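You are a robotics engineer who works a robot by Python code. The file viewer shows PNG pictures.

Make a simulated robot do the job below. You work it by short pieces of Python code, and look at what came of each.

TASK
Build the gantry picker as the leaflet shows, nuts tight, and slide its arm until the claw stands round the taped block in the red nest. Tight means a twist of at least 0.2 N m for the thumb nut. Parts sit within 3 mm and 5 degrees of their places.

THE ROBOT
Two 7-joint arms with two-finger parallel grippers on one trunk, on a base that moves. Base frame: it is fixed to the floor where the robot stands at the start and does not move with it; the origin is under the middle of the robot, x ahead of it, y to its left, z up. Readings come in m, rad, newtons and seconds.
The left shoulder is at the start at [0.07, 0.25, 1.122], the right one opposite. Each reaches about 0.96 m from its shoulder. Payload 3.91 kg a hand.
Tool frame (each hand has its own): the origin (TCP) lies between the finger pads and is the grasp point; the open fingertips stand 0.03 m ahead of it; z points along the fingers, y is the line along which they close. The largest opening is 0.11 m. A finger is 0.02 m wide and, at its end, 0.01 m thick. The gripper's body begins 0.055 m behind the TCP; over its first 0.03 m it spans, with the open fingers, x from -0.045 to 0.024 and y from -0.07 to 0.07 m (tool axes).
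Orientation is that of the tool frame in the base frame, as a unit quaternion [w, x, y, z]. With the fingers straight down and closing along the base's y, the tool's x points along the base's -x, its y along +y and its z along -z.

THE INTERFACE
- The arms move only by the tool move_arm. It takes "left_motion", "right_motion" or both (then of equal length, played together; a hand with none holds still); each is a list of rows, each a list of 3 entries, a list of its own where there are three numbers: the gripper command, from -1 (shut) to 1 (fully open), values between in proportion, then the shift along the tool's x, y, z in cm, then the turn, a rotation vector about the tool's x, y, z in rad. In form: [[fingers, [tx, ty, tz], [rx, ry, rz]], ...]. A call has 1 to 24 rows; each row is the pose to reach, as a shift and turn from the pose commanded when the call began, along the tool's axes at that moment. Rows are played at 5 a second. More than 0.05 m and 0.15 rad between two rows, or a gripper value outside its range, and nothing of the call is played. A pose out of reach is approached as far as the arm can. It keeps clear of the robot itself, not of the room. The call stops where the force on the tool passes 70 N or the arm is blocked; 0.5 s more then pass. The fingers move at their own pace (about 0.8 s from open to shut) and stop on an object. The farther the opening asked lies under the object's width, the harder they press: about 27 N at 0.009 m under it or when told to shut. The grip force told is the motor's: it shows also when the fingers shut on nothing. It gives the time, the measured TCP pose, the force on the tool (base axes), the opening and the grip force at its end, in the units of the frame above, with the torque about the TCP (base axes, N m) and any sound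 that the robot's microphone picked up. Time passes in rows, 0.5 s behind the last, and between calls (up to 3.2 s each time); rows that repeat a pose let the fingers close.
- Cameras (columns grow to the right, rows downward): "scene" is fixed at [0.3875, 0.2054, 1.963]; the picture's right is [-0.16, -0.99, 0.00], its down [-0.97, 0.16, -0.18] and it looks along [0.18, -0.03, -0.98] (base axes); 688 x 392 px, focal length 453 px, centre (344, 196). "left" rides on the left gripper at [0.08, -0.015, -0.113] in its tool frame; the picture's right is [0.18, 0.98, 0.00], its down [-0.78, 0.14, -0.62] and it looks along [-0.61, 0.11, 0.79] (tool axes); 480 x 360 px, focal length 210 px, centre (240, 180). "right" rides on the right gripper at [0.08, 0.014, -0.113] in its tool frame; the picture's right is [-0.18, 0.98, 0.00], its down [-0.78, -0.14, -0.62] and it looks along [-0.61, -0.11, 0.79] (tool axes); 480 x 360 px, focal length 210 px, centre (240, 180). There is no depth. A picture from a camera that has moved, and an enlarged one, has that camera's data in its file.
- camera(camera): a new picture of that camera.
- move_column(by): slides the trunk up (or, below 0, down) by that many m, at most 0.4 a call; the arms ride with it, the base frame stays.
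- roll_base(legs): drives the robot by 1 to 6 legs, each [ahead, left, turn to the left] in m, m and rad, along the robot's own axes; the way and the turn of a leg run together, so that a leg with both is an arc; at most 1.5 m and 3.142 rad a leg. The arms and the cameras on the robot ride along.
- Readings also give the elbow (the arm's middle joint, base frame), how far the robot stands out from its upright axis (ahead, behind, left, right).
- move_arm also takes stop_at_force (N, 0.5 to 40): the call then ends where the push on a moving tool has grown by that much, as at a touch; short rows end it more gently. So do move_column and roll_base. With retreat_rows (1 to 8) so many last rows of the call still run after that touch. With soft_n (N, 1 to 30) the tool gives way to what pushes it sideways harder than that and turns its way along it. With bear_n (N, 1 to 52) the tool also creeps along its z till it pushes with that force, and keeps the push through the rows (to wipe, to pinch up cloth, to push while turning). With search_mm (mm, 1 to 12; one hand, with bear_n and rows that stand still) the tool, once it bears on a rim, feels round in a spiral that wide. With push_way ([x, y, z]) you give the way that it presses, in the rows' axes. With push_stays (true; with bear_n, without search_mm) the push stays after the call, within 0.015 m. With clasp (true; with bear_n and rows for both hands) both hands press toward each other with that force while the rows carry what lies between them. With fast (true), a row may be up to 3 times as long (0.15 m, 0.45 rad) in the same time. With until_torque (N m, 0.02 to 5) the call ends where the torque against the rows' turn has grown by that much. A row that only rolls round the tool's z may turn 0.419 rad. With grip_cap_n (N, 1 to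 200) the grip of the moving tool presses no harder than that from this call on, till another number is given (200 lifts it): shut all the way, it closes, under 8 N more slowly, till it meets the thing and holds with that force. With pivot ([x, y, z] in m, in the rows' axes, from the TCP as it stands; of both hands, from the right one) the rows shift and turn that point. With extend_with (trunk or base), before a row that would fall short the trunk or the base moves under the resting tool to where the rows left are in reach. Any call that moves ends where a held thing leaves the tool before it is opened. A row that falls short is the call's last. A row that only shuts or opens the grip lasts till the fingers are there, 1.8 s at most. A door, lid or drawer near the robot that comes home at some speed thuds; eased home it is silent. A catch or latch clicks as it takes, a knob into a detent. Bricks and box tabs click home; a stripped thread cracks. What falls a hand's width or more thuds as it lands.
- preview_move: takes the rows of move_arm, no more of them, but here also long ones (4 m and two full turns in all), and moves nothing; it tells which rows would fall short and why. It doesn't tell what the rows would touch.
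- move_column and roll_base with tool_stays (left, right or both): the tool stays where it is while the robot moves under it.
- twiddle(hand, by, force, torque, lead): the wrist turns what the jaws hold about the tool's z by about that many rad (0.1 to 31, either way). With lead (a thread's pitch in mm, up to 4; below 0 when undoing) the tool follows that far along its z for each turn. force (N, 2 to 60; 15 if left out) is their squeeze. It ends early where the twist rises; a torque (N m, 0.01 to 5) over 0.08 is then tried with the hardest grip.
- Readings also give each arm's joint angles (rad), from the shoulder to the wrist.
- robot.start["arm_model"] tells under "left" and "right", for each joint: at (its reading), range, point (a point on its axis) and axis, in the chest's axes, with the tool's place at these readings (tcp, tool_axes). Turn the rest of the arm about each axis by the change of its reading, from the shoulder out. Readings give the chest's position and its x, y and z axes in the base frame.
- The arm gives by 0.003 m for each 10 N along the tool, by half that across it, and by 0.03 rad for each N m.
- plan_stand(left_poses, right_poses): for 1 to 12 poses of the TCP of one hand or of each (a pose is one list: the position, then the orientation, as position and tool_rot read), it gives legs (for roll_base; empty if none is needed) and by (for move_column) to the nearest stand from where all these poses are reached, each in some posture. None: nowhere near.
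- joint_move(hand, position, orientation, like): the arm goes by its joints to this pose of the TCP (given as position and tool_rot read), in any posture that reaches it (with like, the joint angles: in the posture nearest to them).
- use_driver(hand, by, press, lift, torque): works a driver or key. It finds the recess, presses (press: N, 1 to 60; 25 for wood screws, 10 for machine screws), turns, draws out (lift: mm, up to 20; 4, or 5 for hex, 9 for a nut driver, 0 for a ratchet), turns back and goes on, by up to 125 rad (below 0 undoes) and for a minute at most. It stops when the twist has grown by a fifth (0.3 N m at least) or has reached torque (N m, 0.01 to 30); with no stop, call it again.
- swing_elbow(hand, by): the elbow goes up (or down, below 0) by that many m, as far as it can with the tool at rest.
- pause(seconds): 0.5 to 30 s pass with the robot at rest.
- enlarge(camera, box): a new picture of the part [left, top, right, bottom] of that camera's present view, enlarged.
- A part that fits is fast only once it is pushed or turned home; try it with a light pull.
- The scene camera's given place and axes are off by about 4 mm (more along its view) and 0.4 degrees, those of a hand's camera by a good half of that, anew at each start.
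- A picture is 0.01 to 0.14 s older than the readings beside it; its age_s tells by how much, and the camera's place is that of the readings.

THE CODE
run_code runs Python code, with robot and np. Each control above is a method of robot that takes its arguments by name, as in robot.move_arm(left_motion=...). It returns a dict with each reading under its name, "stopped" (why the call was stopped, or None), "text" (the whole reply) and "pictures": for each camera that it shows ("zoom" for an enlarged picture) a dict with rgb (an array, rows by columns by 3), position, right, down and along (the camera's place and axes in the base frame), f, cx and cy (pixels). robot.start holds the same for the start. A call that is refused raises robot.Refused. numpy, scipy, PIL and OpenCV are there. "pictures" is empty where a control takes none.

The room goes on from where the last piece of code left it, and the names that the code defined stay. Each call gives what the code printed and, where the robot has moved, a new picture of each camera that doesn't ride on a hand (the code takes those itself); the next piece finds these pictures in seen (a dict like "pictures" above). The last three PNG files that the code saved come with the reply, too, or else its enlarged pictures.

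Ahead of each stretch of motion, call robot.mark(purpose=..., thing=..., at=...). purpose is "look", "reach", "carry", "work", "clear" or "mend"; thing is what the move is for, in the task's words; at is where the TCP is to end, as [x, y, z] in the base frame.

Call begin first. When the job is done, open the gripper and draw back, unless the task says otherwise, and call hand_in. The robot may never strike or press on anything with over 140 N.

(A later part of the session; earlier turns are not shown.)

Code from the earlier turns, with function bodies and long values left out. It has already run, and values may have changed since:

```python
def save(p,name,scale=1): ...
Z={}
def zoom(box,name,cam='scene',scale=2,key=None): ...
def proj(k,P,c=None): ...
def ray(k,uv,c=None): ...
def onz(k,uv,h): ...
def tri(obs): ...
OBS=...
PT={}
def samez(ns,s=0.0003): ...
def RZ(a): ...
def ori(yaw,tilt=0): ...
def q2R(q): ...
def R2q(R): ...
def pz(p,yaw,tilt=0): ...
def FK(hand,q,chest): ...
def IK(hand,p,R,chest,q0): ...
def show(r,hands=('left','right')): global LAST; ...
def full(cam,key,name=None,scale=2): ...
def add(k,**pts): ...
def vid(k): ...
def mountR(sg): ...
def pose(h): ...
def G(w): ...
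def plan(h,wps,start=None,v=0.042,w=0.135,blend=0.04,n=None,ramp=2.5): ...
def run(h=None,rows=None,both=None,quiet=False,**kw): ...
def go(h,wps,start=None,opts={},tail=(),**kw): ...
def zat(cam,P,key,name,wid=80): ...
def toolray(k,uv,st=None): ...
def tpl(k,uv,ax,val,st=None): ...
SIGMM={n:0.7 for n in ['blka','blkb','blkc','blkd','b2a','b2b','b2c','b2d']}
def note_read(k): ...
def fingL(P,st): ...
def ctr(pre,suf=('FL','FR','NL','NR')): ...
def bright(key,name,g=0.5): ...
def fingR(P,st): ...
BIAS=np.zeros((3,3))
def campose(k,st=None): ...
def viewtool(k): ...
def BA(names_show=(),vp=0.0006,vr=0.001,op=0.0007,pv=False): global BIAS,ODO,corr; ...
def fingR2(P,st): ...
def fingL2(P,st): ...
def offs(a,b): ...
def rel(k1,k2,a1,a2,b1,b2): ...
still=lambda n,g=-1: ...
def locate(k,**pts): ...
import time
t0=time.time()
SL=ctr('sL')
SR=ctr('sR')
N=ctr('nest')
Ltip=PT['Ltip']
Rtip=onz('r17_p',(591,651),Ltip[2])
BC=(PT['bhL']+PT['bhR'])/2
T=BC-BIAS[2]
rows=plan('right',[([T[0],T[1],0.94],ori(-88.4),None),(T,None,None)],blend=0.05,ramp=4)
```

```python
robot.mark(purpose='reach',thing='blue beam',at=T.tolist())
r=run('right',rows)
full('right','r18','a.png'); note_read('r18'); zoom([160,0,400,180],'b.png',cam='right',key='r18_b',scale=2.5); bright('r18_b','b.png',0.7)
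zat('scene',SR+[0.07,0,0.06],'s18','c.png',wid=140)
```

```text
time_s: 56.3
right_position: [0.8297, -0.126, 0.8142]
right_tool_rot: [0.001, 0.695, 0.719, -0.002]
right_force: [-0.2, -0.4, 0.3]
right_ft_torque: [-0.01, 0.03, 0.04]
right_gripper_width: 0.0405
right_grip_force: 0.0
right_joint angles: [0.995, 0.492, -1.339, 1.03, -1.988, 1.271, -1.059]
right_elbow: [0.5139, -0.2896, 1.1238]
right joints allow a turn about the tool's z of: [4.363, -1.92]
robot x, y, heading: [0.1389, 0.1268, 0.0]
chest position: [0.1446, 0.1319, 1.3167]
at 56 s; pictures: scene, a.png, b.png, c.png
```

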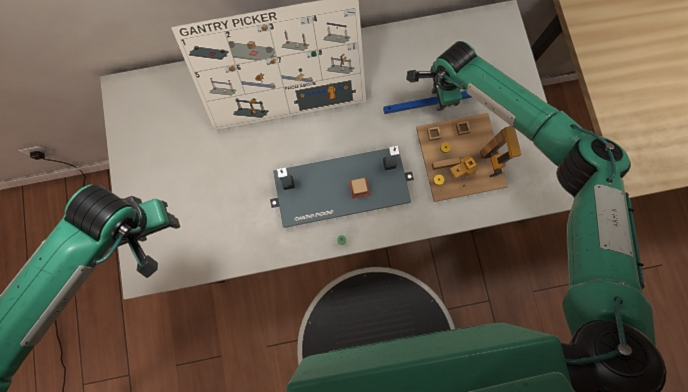

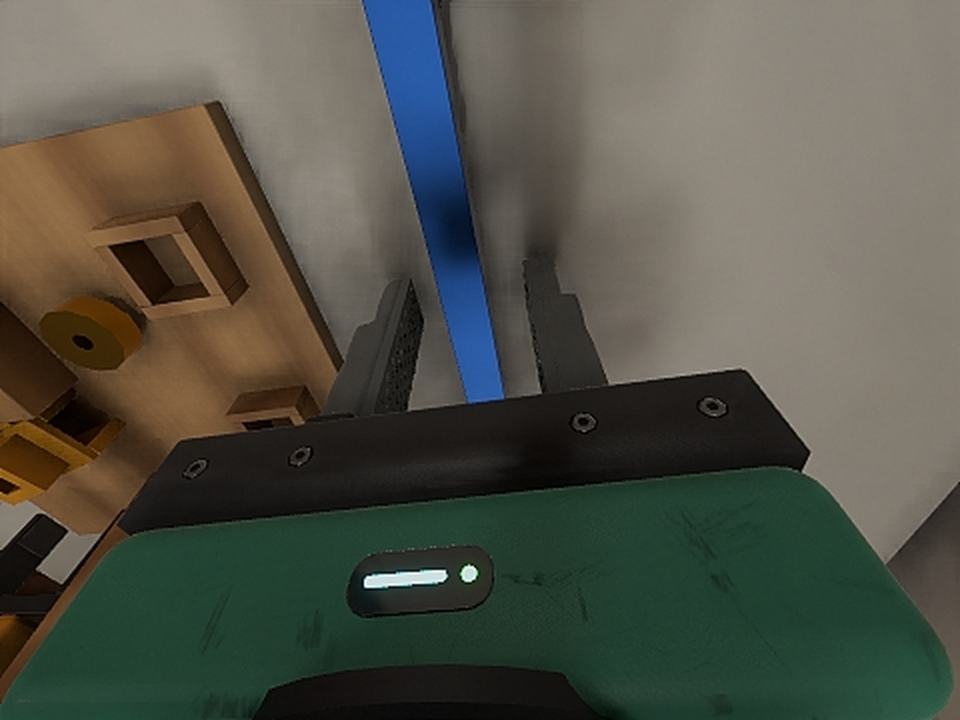

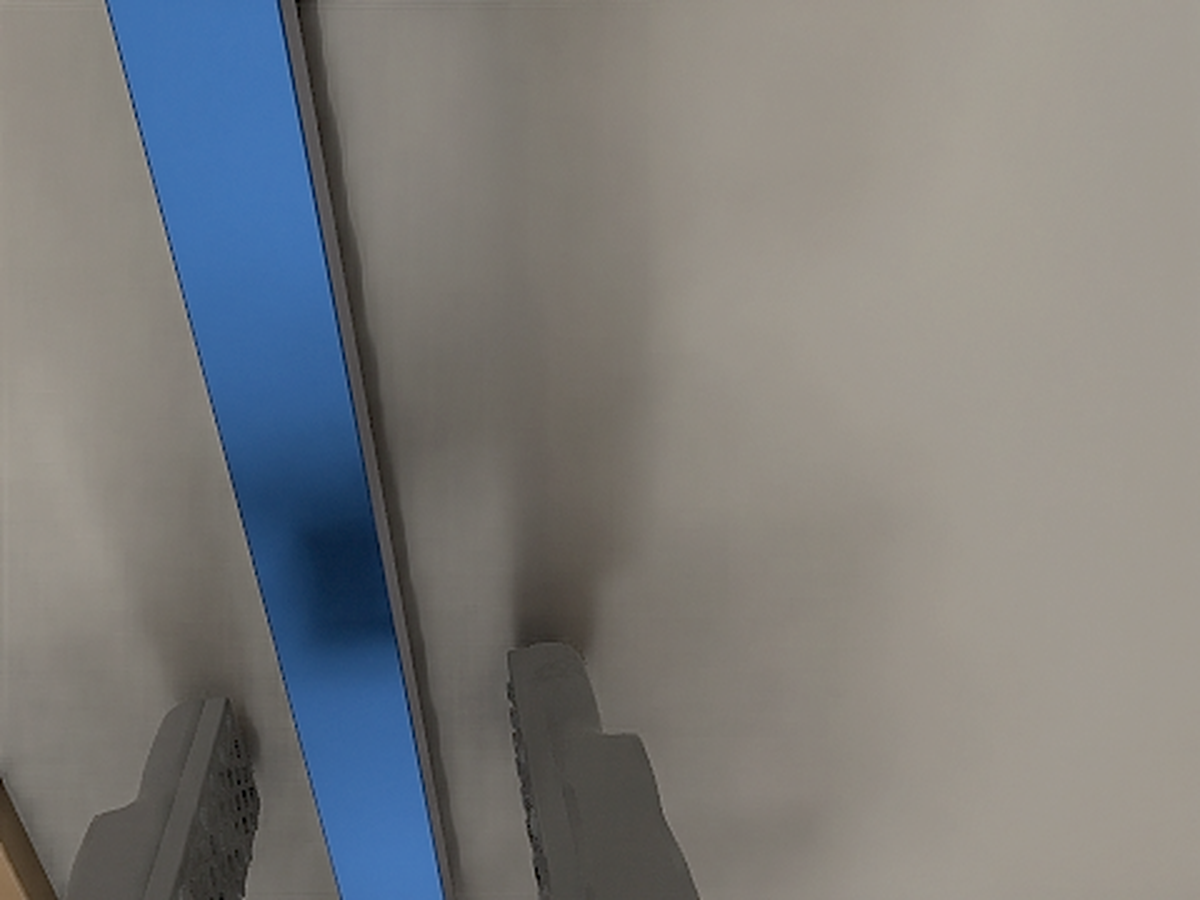

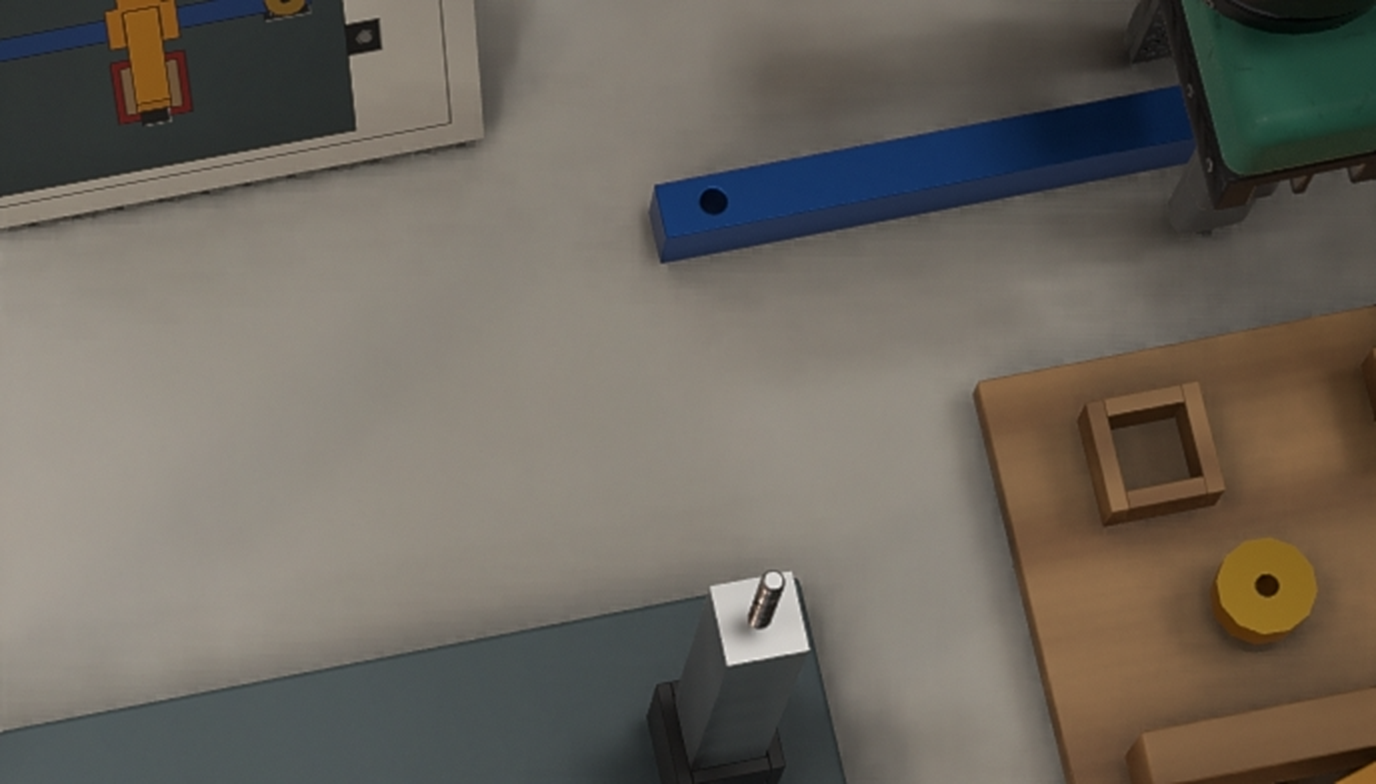

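```python
E=np.array([tpl('r18_b',uv,2,0.0155) for uv in [(106,0),(341,900),(279,0),(444,900)]]); print(E)
print(onz('s18',(773,580),0.9507), viewtool('r18'))
zat('right',PT['nutB']-[0,0,0.005],'r18_nut','a.png'); bright('r18_nut','a.png',0.6)
zoom([0,180,100,255],'b.png',cam='right',key='r18_car',scale=2.5); bright('r18_car','b.png',0.6)
```

```text
[[ 0.0869 -0.0088  0.0155]
 [-0.0201 -0.0092  0.0155]
 [ 0.0842  0.0069  0.0155]
 [-0.0228  0.0064  0.0155]]
[0.6724 0.04   0.9507] (array([ 0.829 , -0.1241,  0.8146]), array([[-0.0335,  0.9994, -0.0023],
       [ 0.9994,  0.0335, -0.0051],
       [-0.005 , -0.0024, -1.    ]]))
at 56 s; pictures: a.png, b.png
```

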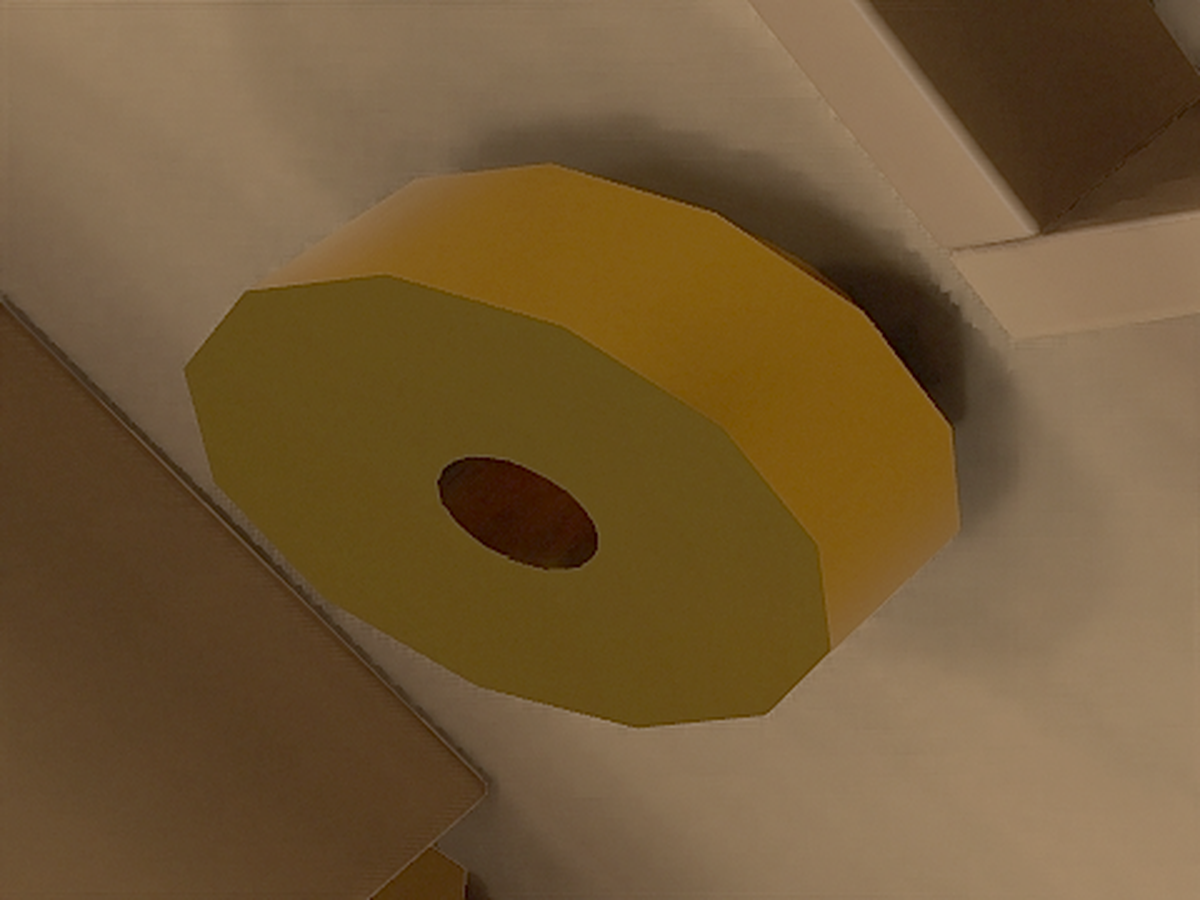

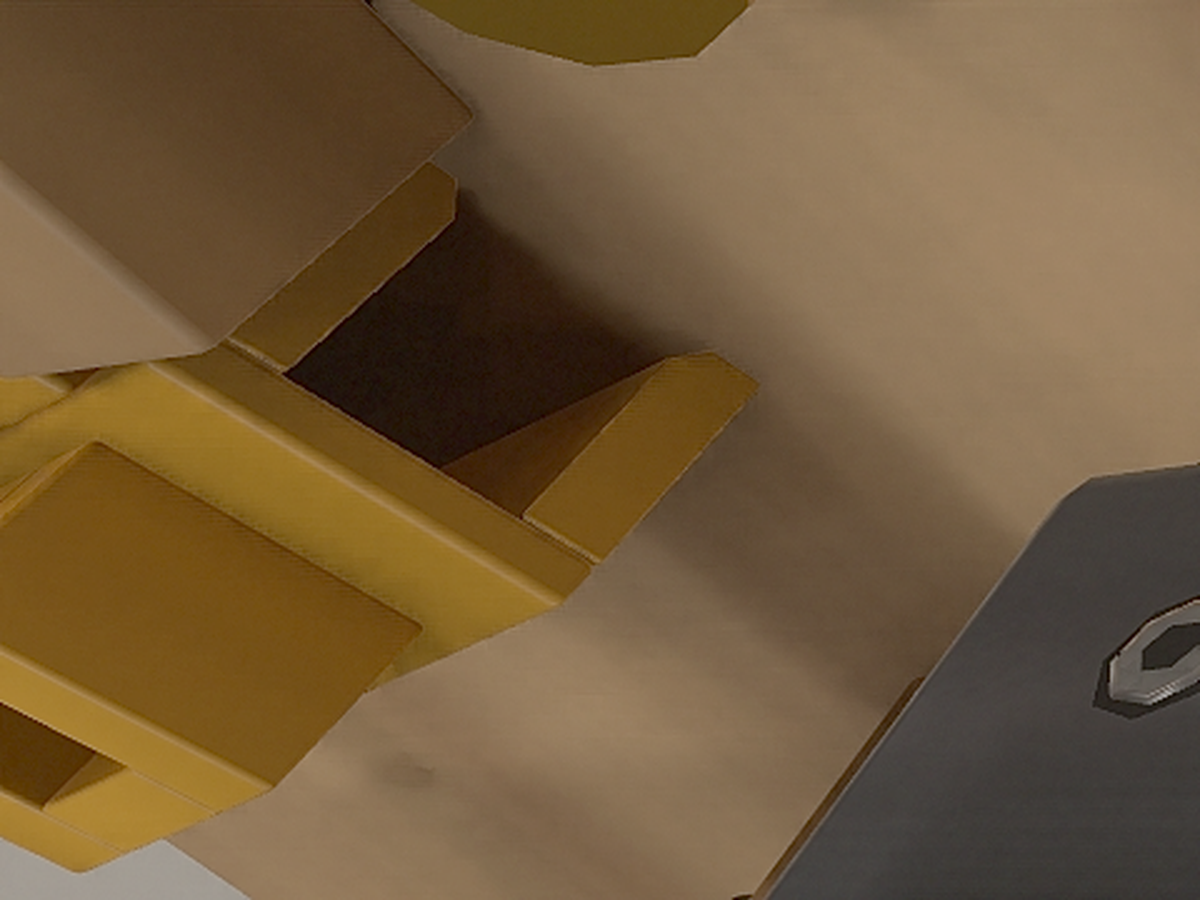

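```python
a=[0.08,-0.13,0.05]; b=[-0.0024,0.004,0.004]
r=run('right',[[G(0.03),a,b],[-1,a,b]])
assert 0.012<r['right_gripper_width']<0.018
zoom([0,35,200,185],'c.png',cam='right',key='r19_t',scale=2.5); note_read('r19_t')
zoom([380,70,495,135],'c.png',key='s19')
p,R=pose('right'); M=(Ltip+Rtip)/2; T=np.array([M[0],M[1],0.991])
robot.mark(purpose='carry',thing='blue beam',at=[float(T[0]),float(T[1]),0.955])
r=go('right',[(p+[-0.005,0,0.06],None,None),([0.775,-0.09,1.01],None,None),([T[0],T[1],1.025],ori(-88.25),None),(T,None,None)],blend=0.05,ramp=4)
full('right','r20','a.png'); note_read('r20')
zat('left',Ltip,'l20','b.png'); note_read('l20'); bright('l20','b.png',0.7)
zat('scene',M,'s20','c.png',wid=160); bright('s20','c.png',0.7)
```

```text
time_s: 57.1
right_position: [0.8282, -0.126, 0.8137]
right_tool_rot: [-0.001, 0.699, 0.716, 0.001]
right_force: [-0.1, -0.4, 0.3]
right_ft_torque: [0.11, 0.03, 0.02]
right_gripper_width: 0.0153
right_grip_force: 27.5
right_joint angles: [0.991, 0.497, -1.335, 1.038, -1.984, 1.267, -1.051]
right_elbow: [0.5091, -0.293, 1.1233]
right joints allow a turn about the tool's z of: [4.363, -1.92]
robot x, y, heading: [0.1389, 0.1268, 0.0]
chest position: [0.1445, 0.1319, 1.3167]
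time_s: 60.9
right_position: [0.6671, 0.1757, 0.9908]
right_tool_rot: [0.002, 0.696, 0.718, 0.004]
right_force: [-1.3, -0.2, -1.5]
right_ft_torque: [-0.01, -0.04, 0.04]
right_gripper_width: 0.0153
right_grip_force: 27.0
right_joint angles: [1.121, 0.209, -1.372, 1.639, -2.016, 1.686, -0.244]
right_elbow: [0.5671, -0.1832, 1.147]
right joints allow a turn about the tool's z of: [3.491, -2.793]
robot x, y, heading: [0.1389, 0.1269, 0.0]
chest position: [0.1427, 0.1326, 1.3164]
at 61 s; pictures: scene, a.png, b.png, c.png
```

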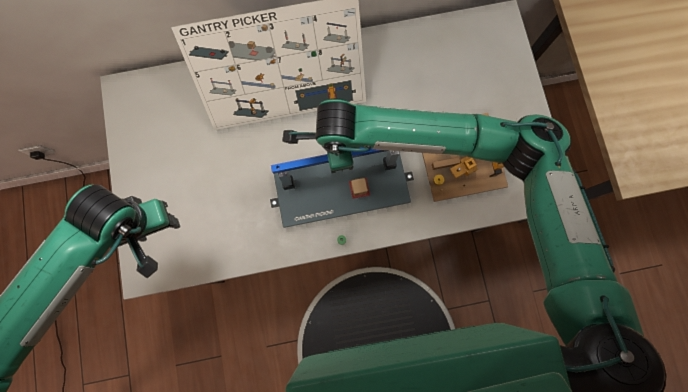

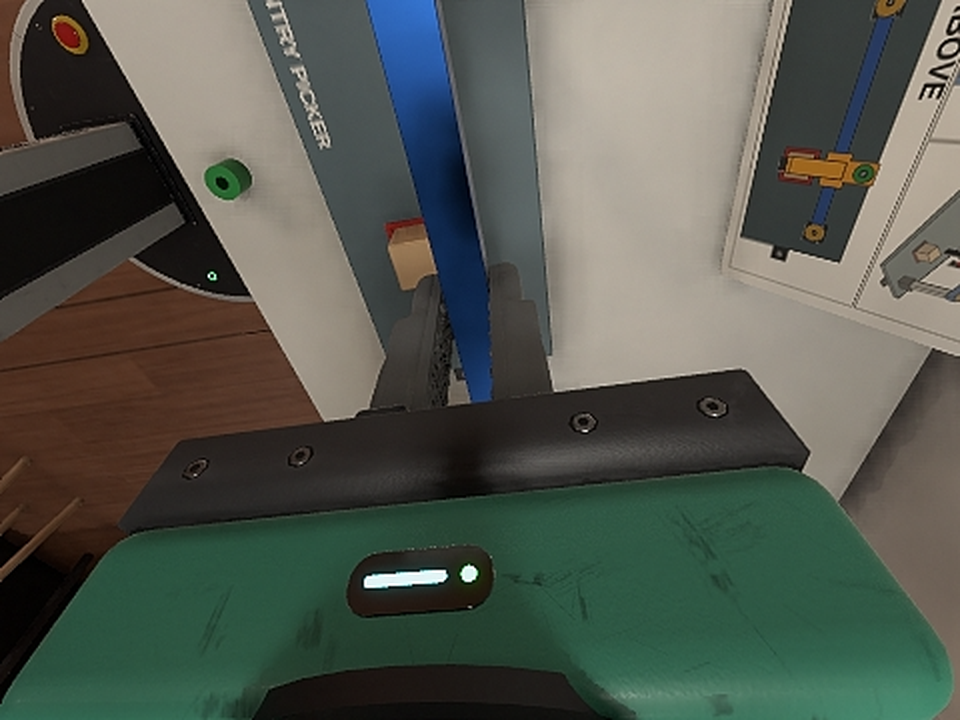

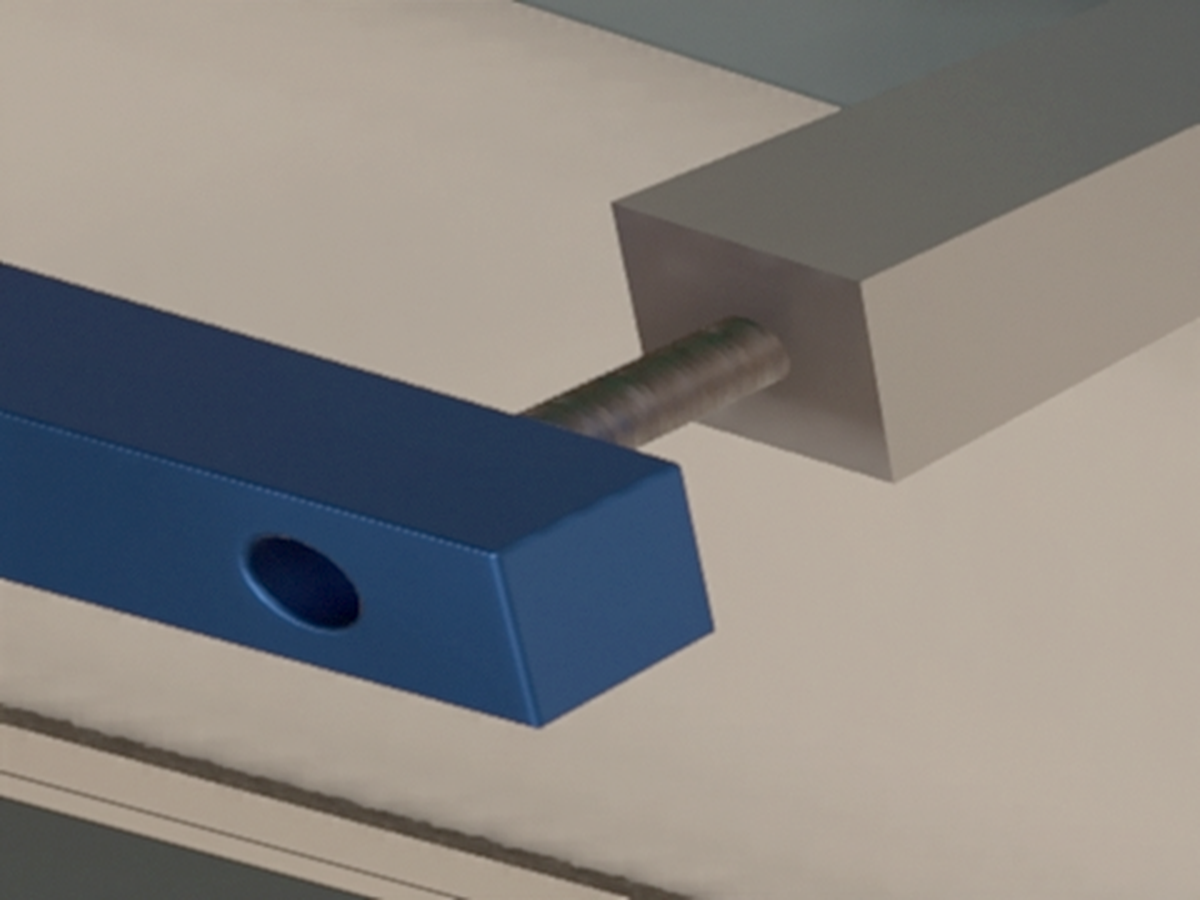

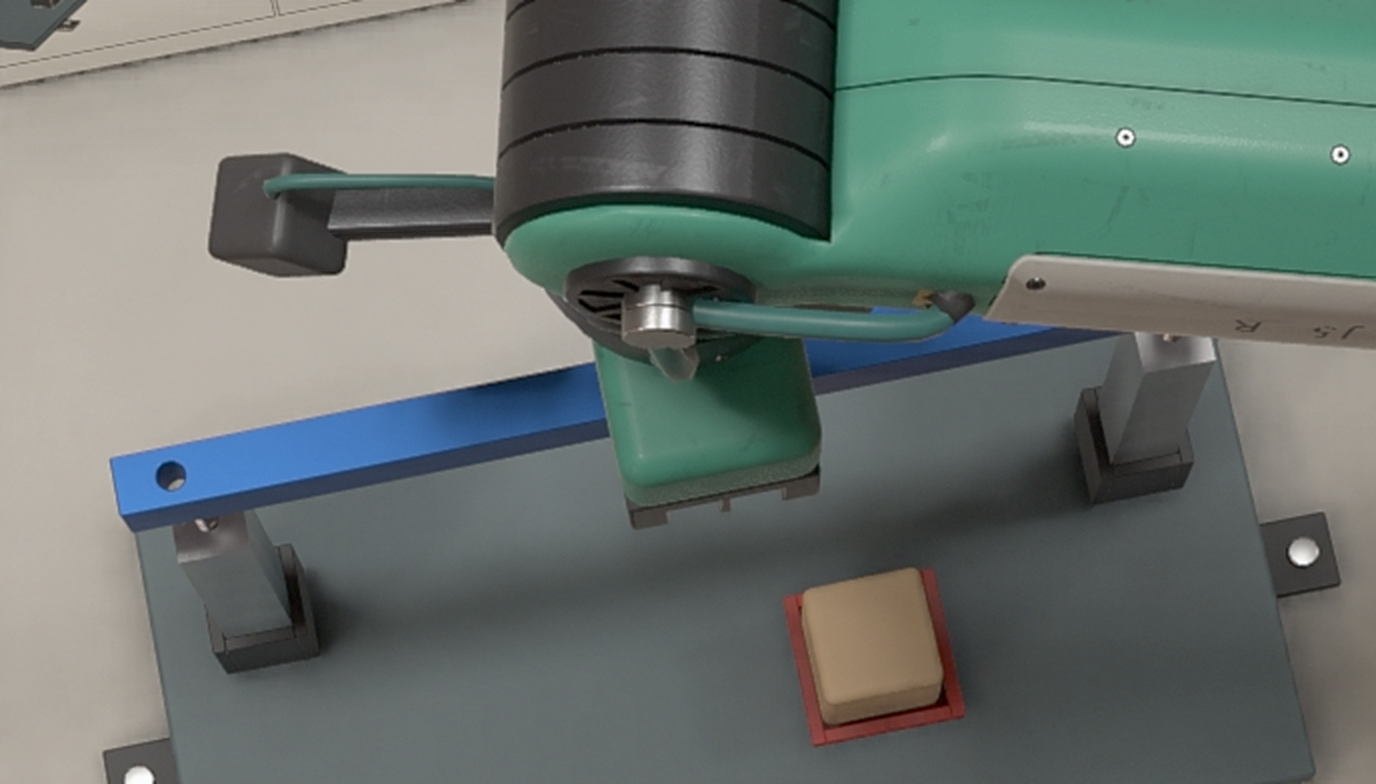

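```python
zoom([250,135,365,200],'a.png',key='s20a'); bright('s20a','a.png',0.7)
zoom([320,130,435,195],'b.png',key='s20b'); bright('s20b','b.png',0.7)
zoom([160,0,400,180],'c.png',cam='right',key='r20_b',scale=2.5); bright('r20_b','c.png',0.7)
z=robot.enlarge(camera='right',box=[75,60,155,120])['pictures']['zoom']; z['scale']=2.5; Z['r20_g']=z
locate('l20',LNR=(610,202),LNL=(861,282),LFL=(893,483))
H=tri(dict(l20=(302,583),s20=(170.5,476))); print(H,Ltip,proj('l20',H),proj('s20',H))
def blue_edges(k,cols):
    im=np.asarray(Z[k]['rgb']).astype(float); b=im[...,2]/(im[...,1]+8); out=[]
    for c in cols:
        v=b[:,c-1:c+2].mean(1); i=np.where(v>1.15)[0]
        if len(i)>4: out.append(((c+.5)*2,i[0]*2,(i[-1]+1)*2))
    return out
for k,cols in (('s20a',range(230,450,50)),('s20b',range(215,420,50))):
    for u,a,b in blue_edges(k,cols): print(k,u,a,b,onz(k,(u,b),H[2]-0.0197))
print(viewtool('r20'))
```

```text
l20 [-0.44  0.34 -1.16  0.47  0.21 -0.15] [ 1.8 -0.1 -0.2 -0.5 -1.7  0.4]
[0.6633 0.3121 0.9735] [0.664  0.3096 0.9507] [301.9189 582.8267] [170.4691 475.959 ]
s20a 461.0 322 430 [0.6567 0.2914 0.9538]
s20a 561.0 302 410 [0.6574 0.2721 0.9538]
s20a 661.0 282 388 [0.6585 0.2526 0.9538]
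s20a 761.0 264 368 [0.6591 0.2332 0.9538]
s20a 861.0 244 348 [0.6598 0.2138 0.9538]
s20b 431.0 262 306 [0.6665 0.1337 0.9538]
s20b 531.0 262 302 [0.6641 0.1147 0.9538]
s20b 631.0 232 268 [0.6675 0.0947 0.9538]
s20b 731.0 242 254 [0.667  0.0753 0.9538]
(array([0.6673, 0.1746, 0.9901]), array([[-0.0315,  0.9995,  0.0057],
       [ 0.9995,  0.0315, -0.0014],
       [-0.0016,  0.0057, -1.    ]]))
at 61 s; pictures: a.png, b.png, c.png
```

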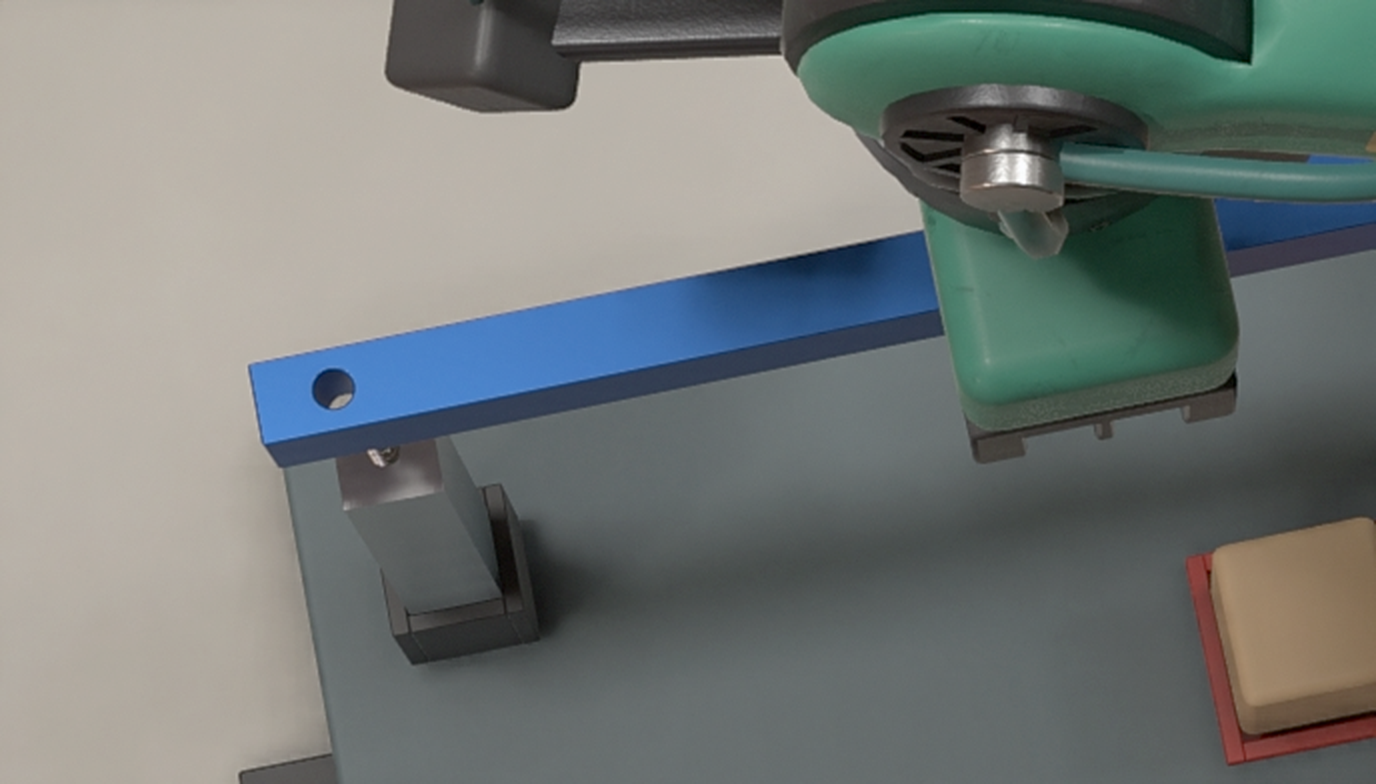

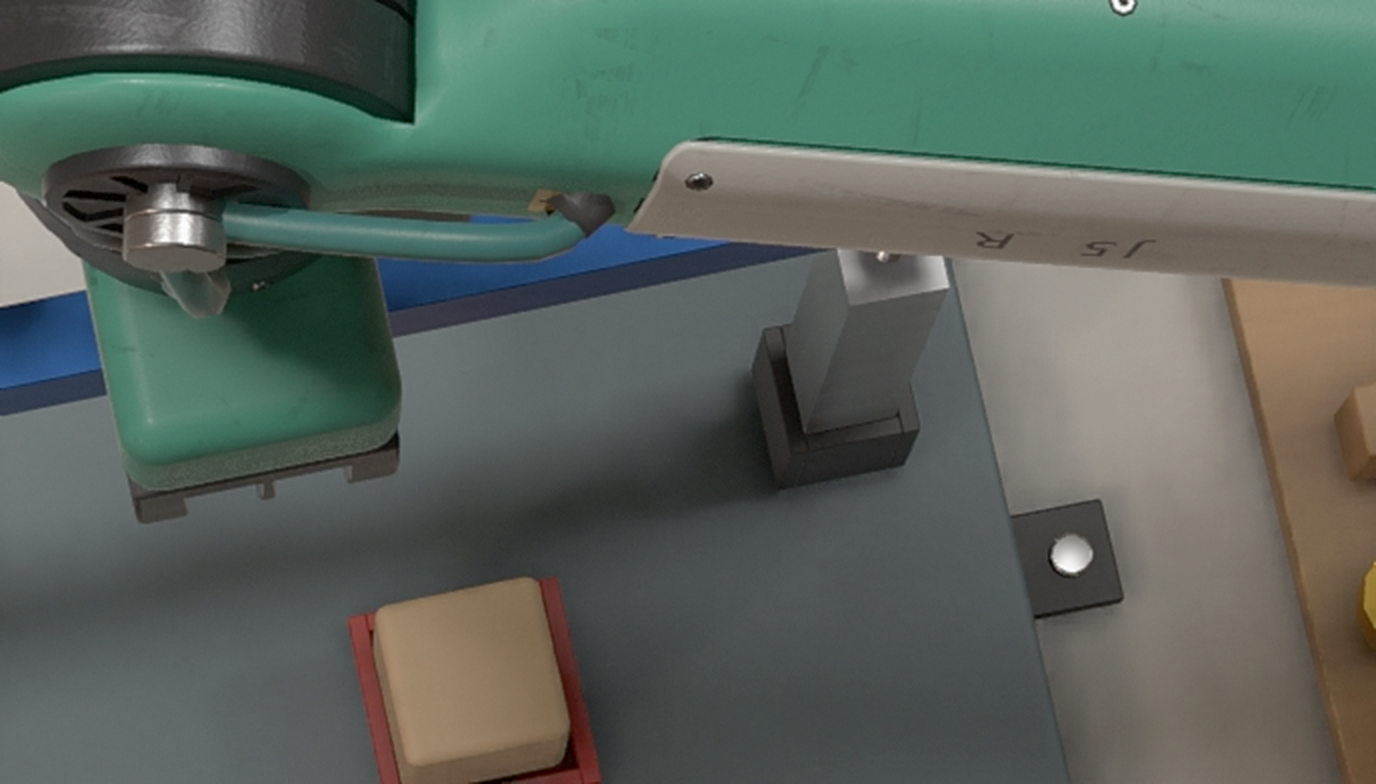

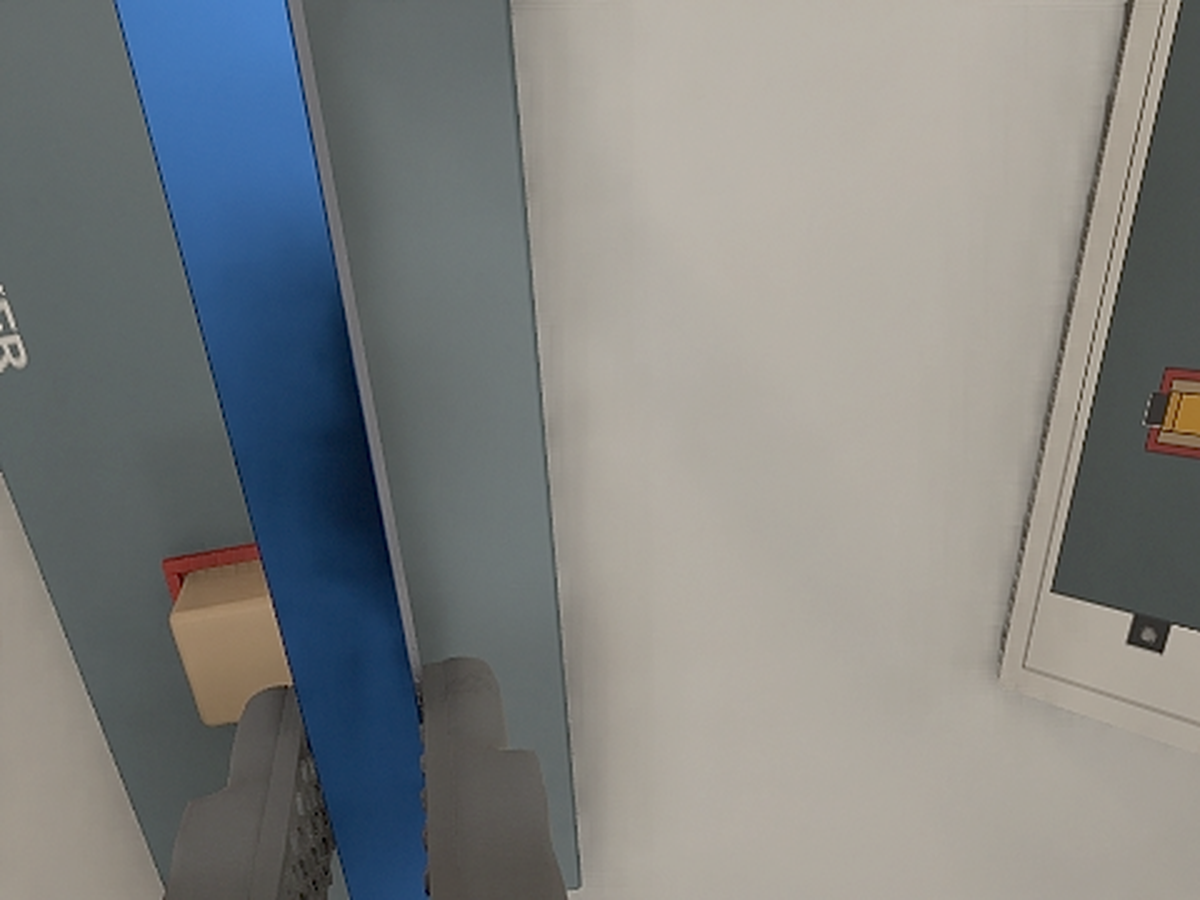

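```python
print(np.array([tpl('r20_b',uv,2,0.0152) for uv in [(116,0),(290,680),(350,900),(287,0),(412,680)]]))
for k,uv in (('s20a',(285,468)),('s20a',(943,335)),('s20b',(394,337)),('s20b',(818,251))):
    P=onz(k,uv,0.9545); u=(Ltip-Rtip)/np.linalg.norm(Ltip-Rtip); print('bottom',P,np.cross(P-Rtip,u)[2])
for k,uv in (('s20a',(264,444)),('s20a',(938,310)),('s20b',(389,311)),('s20b',(730,242))):
    P=onz(k,uv,0.9742); print('top',P,np.cross(P-Rtip,u)[2])
for k,uv in (('s20a',(248,365)),('s20a',(922,230))):
    P=onz(k,uv,0.9742); print('far top',P,np.cross(P-Rtip,u)[2])
print(tri(dict(l20=(302,583),s20a=(334,389))),tri(dict(l20=(497,553),s20a=(264,444))),tri(dict(l20=(538,728),s20a=(248,365))),tri(dict(l20=(681,465),s20a=(281,469))))
print(viewtool('r19_t'))
```

```text
[[ 0.0868 -0.0079  0.0152]
 [ 0.0175 -0.0082  0.0152]
 [-0.0201 -0.0078  0.0152]
 [ 0.0841  0.0076  0.0152]
 [ 0.0147  0.0077  0.0152]]
bottom [0.6548 0.3254 0.9545] -0.008729437578765285
bottom [0.6595 0.198  0.9545] -0.007999553615453115
bottom [0.6614 0.1418 0.9545] -0.007780867385753929
bottom [0.6645 0.0588 0.9545] -0.007248081781033029
top [0.6548 0.3262 0.9742] -0.008712616817737535
top [0.6591 0.1982 0.9742] -0.008380290843096674
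top [0.6612 0.1431 0.9742] -0.007966758825013305
top [0.6636 0.0777 0.9742] -0.007566876959967718
far top [0.6704 0.3271 0.9742] 0.006848523135328818
far top [0.6749 0.1987 0.9742] 0.0074376961554141596
[0.6634 0.312  0.9733] [0.6552 0.3264 0.9728] [0.6705 0.3271 0.9734] [0.6552 0.3264 0.9535]
(array([ 0.8261, -0.1256,  0.8148]), array([[-0.0238,  0.9997, -0.0012],
       [ 0.9997,  0.0238,  0.0006],
       [ 0.0007, -0.0012, -1.    ]]))
at 61 s; pictures: none, as the robot has not moved
```

```python
b=[0.005,0.003,0.002]
rows=[[-1,[-0.17,0.03,0.05],[0.003,0.002,0.001]],[-1,[-0.24,0.04,0.1],b],[-1,[-0.24,0.04,0.25],b],[-1,[-0.24,0.04,0.45],b]]+[[-1,[-0.24,0.04-0.005*z,z],b] for z in np.arange(0.8,4.2,0.4)]
r=run('right',rows,stop_at_force=7)
zat('left',Ltip-[0,0,0.015],'l21','a.png'); bright('l21','a.png',0.7)
zat('scene',M,'s21','b.png',wid=160); bright('s21','b.png',0.7)
```

```text
time_s: 64.2
right_position: [0.668, 0.1758, 0.9568]
right_tool_rot: [0.0, 0.697, 0.717, 0.001]
right_force: [-0.5, 0.2, 0.1]
right_ft_torque: [0.02, 0.02, -0.03]
right_gripper_width: 0.0153
right_grip_force: 27.2
right_joint angles: [1.084, 0.209, -1.403, 1.599, -2.049, 1.63, -0.265]
right_elbow: [0.562, -0.1862, 1.1349]
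right joints allow a turn about the tool's z of: [3.665, -2.793]
robot x, y, heading: [0.1389, 0.1268, 0.0]
chest position: [0.1426, 0.1323, 1.3163]
stopped in row 13 (right hand): the force on the tool changed by as much as was asked; the commanded pose now lies on the row's line, as far along as the tool got
at 64 s; pictures: scene, a.png, b.png
```

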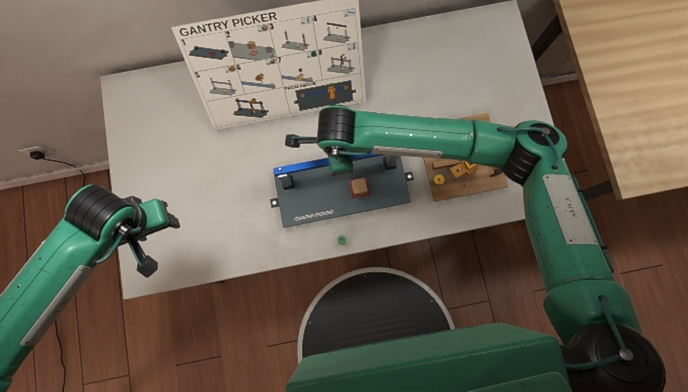

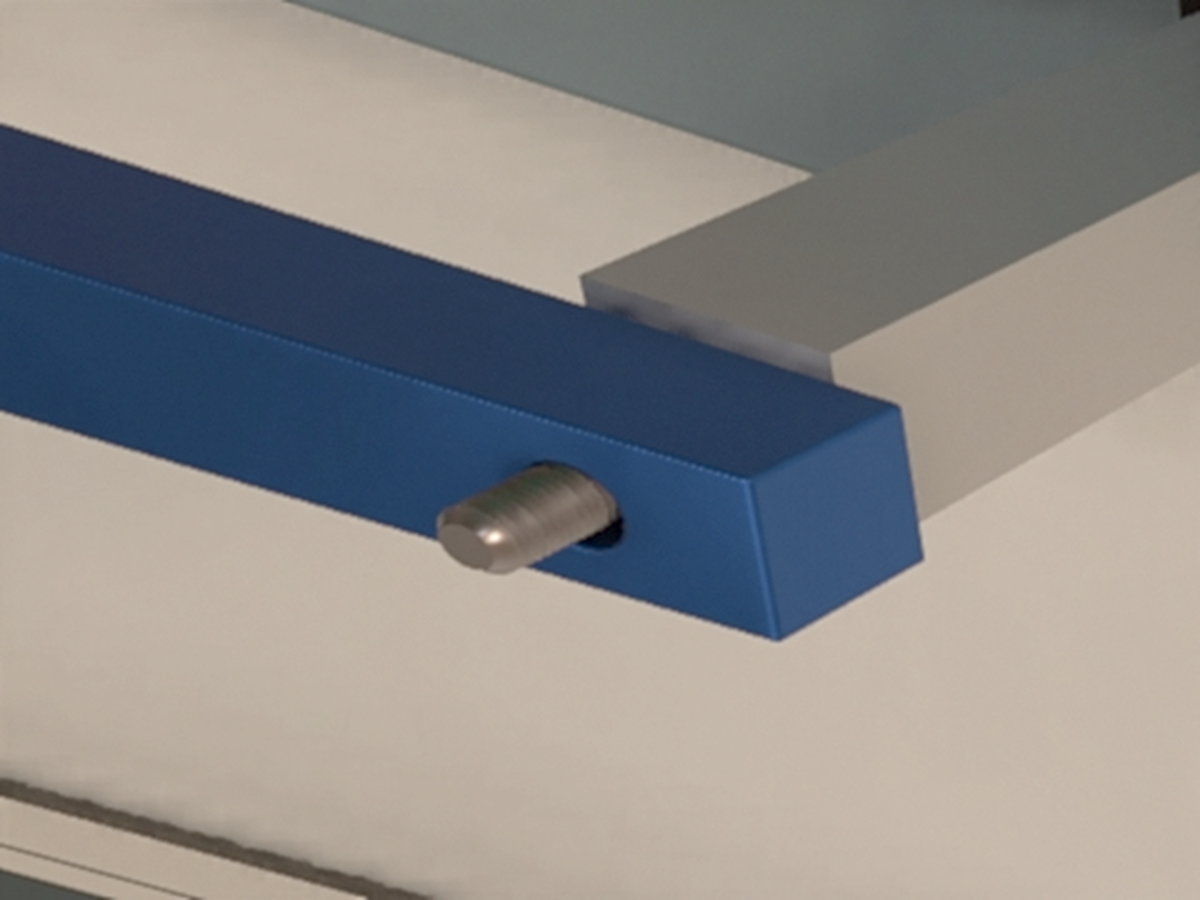

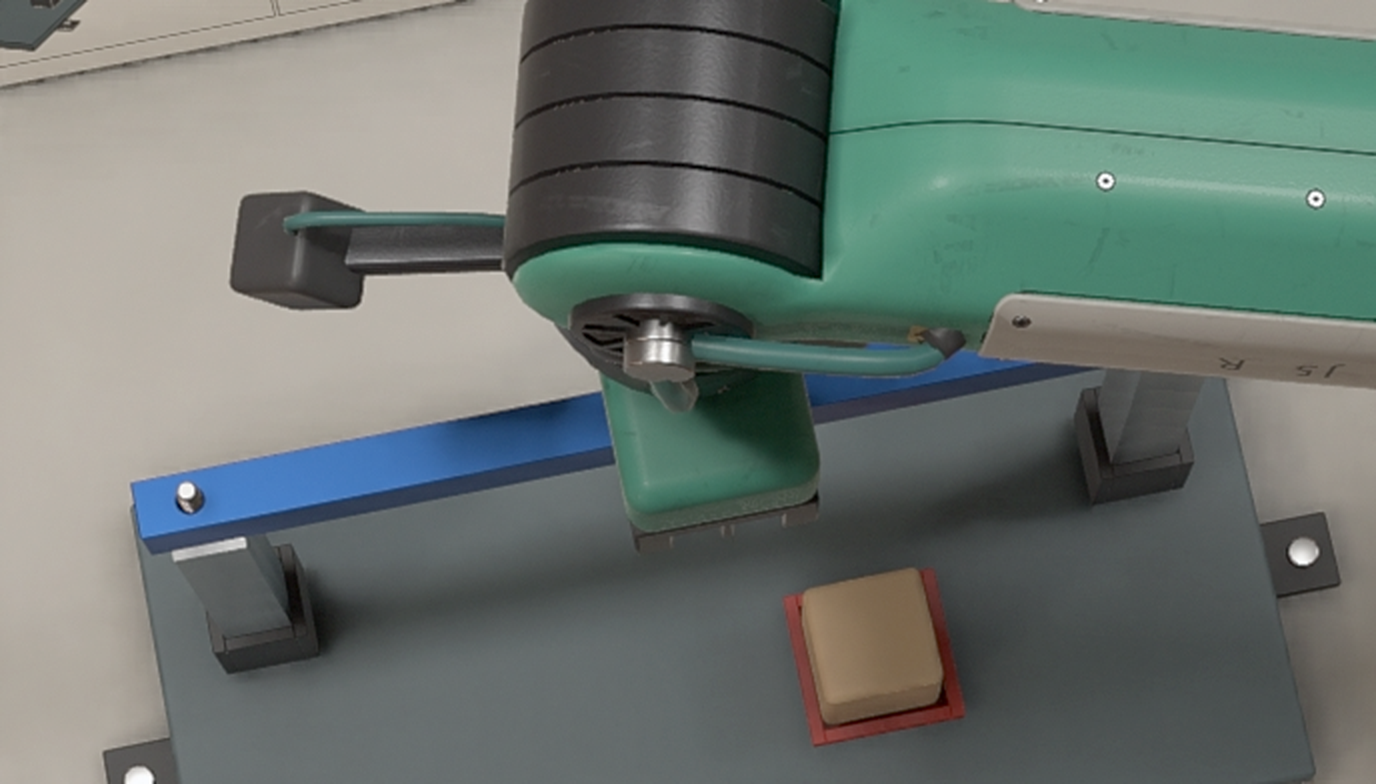

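```python
def poly(k,uvs,h):
    P=np.array([onz(k,uv,h) for uv in uvs]); c=P.mean(0); d=P-c; a=np.arctan2(d[:,1],d[:,0])
    return c,np.linalg.norm(d,axis=1).mean(),np.degrees(np.angle(np.exp(12j*a).sum())/12)
print('B',poly('r6_nut',[(391,125),(468,160),(520,232),(533,320),(512,392),(456,439),(383,449),(310,422),(258,353),(240,270),(259,192),(319,137)],0.8035))
print('A',poly('r15_nutA',[(483,217),(589,228),(694,298),(770,406),(793,520),(768,617),(692,662),(590,652),(488,588),(410,485),(378,371),(403,273)],0.8035))
v=onz('r18_nut',(564,325),0.8035)
hs=np.linspace(0.005,0.015,101); print('disc height',hs[np.argmin([np.linalg.norm(proj('r18_nut',v-[0,0,h])-(716,212)) for h in hs])])
robot.mark(purpose='clear',thing='blue beam',at=[0.668,0.175,1.0])
r=run('right',[[G(0.04),[0,0,0],[0,0,0]]])
zat('scene',M,'s22','b.png',wid=160); bright('s22','b.png',0.7)
```

```text
B (array([ 0.6899, -0.1145,  0.8035]), np.float64(0.013567603142599123), np.float64(14.155074090682463))
A (array([ 0.6072, -0.0788,  0.8035]), np.float64(0.01353957473453062), np.float64(1.8786994969511381))
disc height 0.0101
time_s: 64.7
right_position: [0.6678, 0.176, 0.9568]
right_tool_rot: [0.0, 0.697, 0.717, 0.0]
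right_force: [-0.2, -0.5, 0.3]
right_mean force: [-0.13, -0.1, 0.16]
right_ft_torque: [0.0, -0.01, 0.0]
right_gripper_width: 0.0402
right_grip_force: 0.0
right_joint angles: [1.084, 0.209, -1.403, 1.597, -2.049, 1.632, -0.265]
right_elbow: [0.562, -0.1862, 1.1349]
right joints allow a turn about the tool's z of: [3.665, -2.793]
robot x, y, heading: [0.1389, 0.1269, 0.0]
chest position: [0.1427, 0.1325, 1.3164]
at 65 s; pictures: scene, b.png
```

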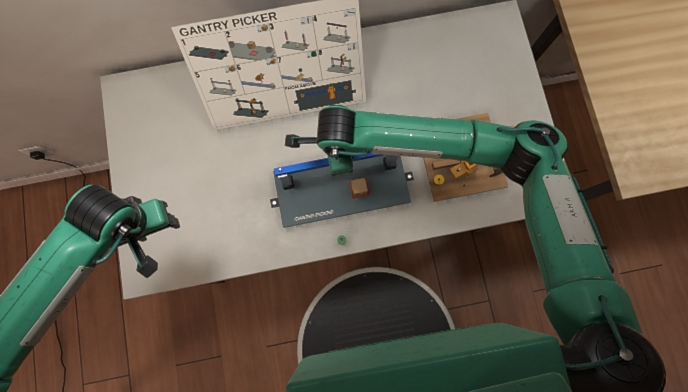

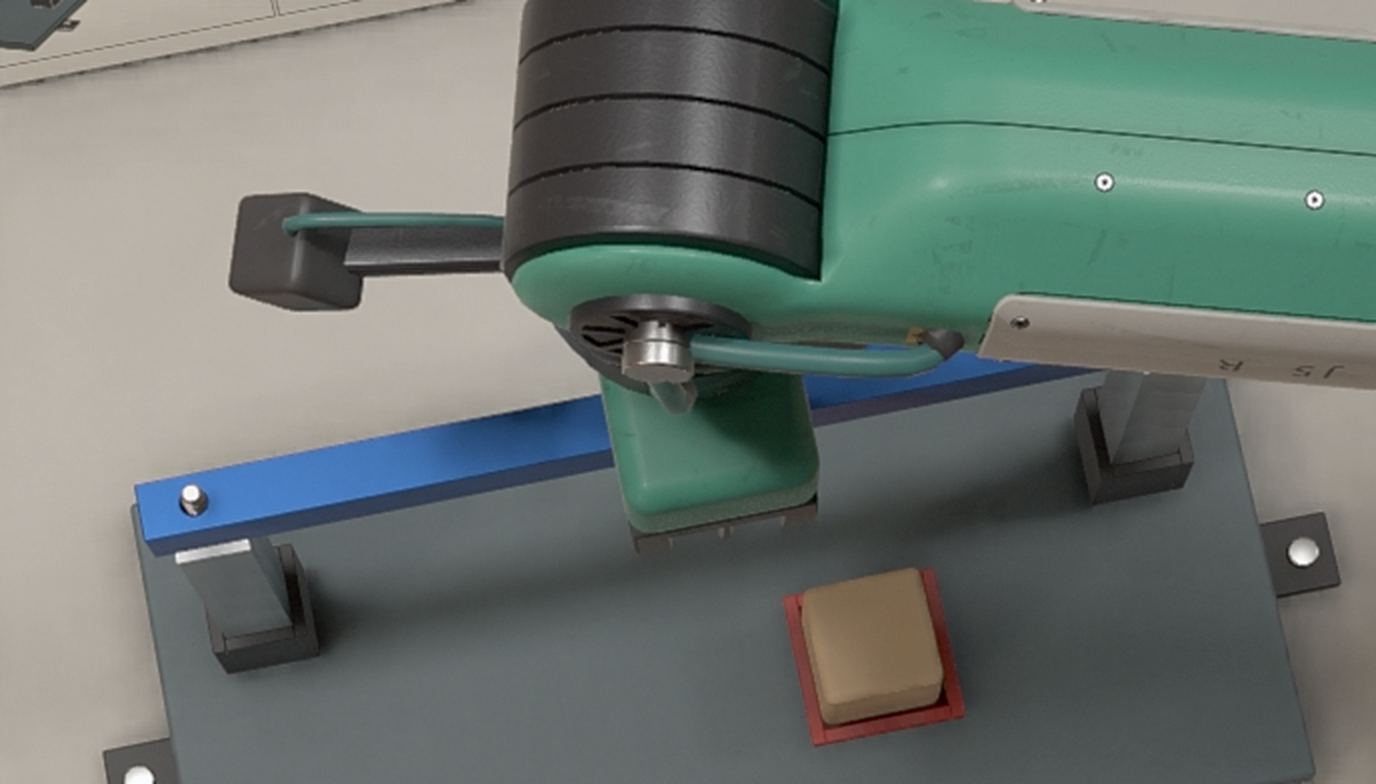

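```python
hw=[onz('s15',(490,30),h)[1]-0.0397 for h in (1.03,1.07)]+[onz('s15',(520,322),0.9984)[1]-0.0397]; print(hw)
add('s_tray_top',aFL=(1139,327),aFR=(1249,307),aNR=(1337,660),aNL=(1227,681)); add('r1_arm',aNR=(308,456),aNL=(440,427),aFL=(594,821),aFR=(478,839))
for n in ('aFL','aFR','aNL','aNR'): PT[n]=tri(OBS[n]); SIGMM[n]=0.6; print(n,PT[n])
assert max(hw)<0.08
NB=PT['nutB']; T=np.array([NB[0],NB[1],0.8225])
p,R=pose('right')
rows=plan('right',[(p+[0,0,0.06],None,None),([T[0],T[1],1.02],ori(-0.8),None),(T,None,None)],blend=0.03,ramp=4)
print(len(rows),robot.preview_move(right_motion=rows)['text'])
robot.mark(purpose='reach',thing='first thumb nut',at=T.tolist())
r=run('right',rows)
zoom([190,120,290,195],'a.png',cam='right',key='r23',scale=2.5); bright('r23','a.png',0.6); note_read('r23')
zat('scene',M,'s23','b.png',wid=160); bright('s23','b.png',0.7)
zat('left',Ltip-[0,0,0.06],'l23','c.png',wid=130); bright('l23','c.png',0.7)
```

```text
[np.float64(0.05414079641303034), np.float64(0.05890089860398437), np.float64(0.05497993491997999)]
aFL [ 0.6662 -0.2054  0.9847]
aFR [ 0.6666 -0.2263  0.9846]
aNL [ 0.5981 -0.2084  0.9771]
aNR [ 0.598  -0.2282  0.9802]
22 every row is in reach
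time_s: 69.6
right_position: [0.6905, -0.1163, 0.822]
right_tool_rot: [-0.002, 0.009, 1.0, 0.001]
right_force: [0.0, -0.6, 0.5]
right_ft_torque: [0.01, 0.02, 0.01]
right_gripper_width: 0.0402
right_grip_force: 0.1
right_joint angles: [0.984, 0.757, -1.536, 1.6, -2.023, 1.222, -2.21]
right_elbow: [0.4634, -0.3799, 1.1459]
right joints allow a turn about the tool's z of: [5.76, -0.873]
robot x, y, heading: [0.1389, 0.1268, 0.0]
chest position: [0.1425, 0.1313, 1.3157]
at 70 s; pictures: scene, a.png, b.png, c.png
```

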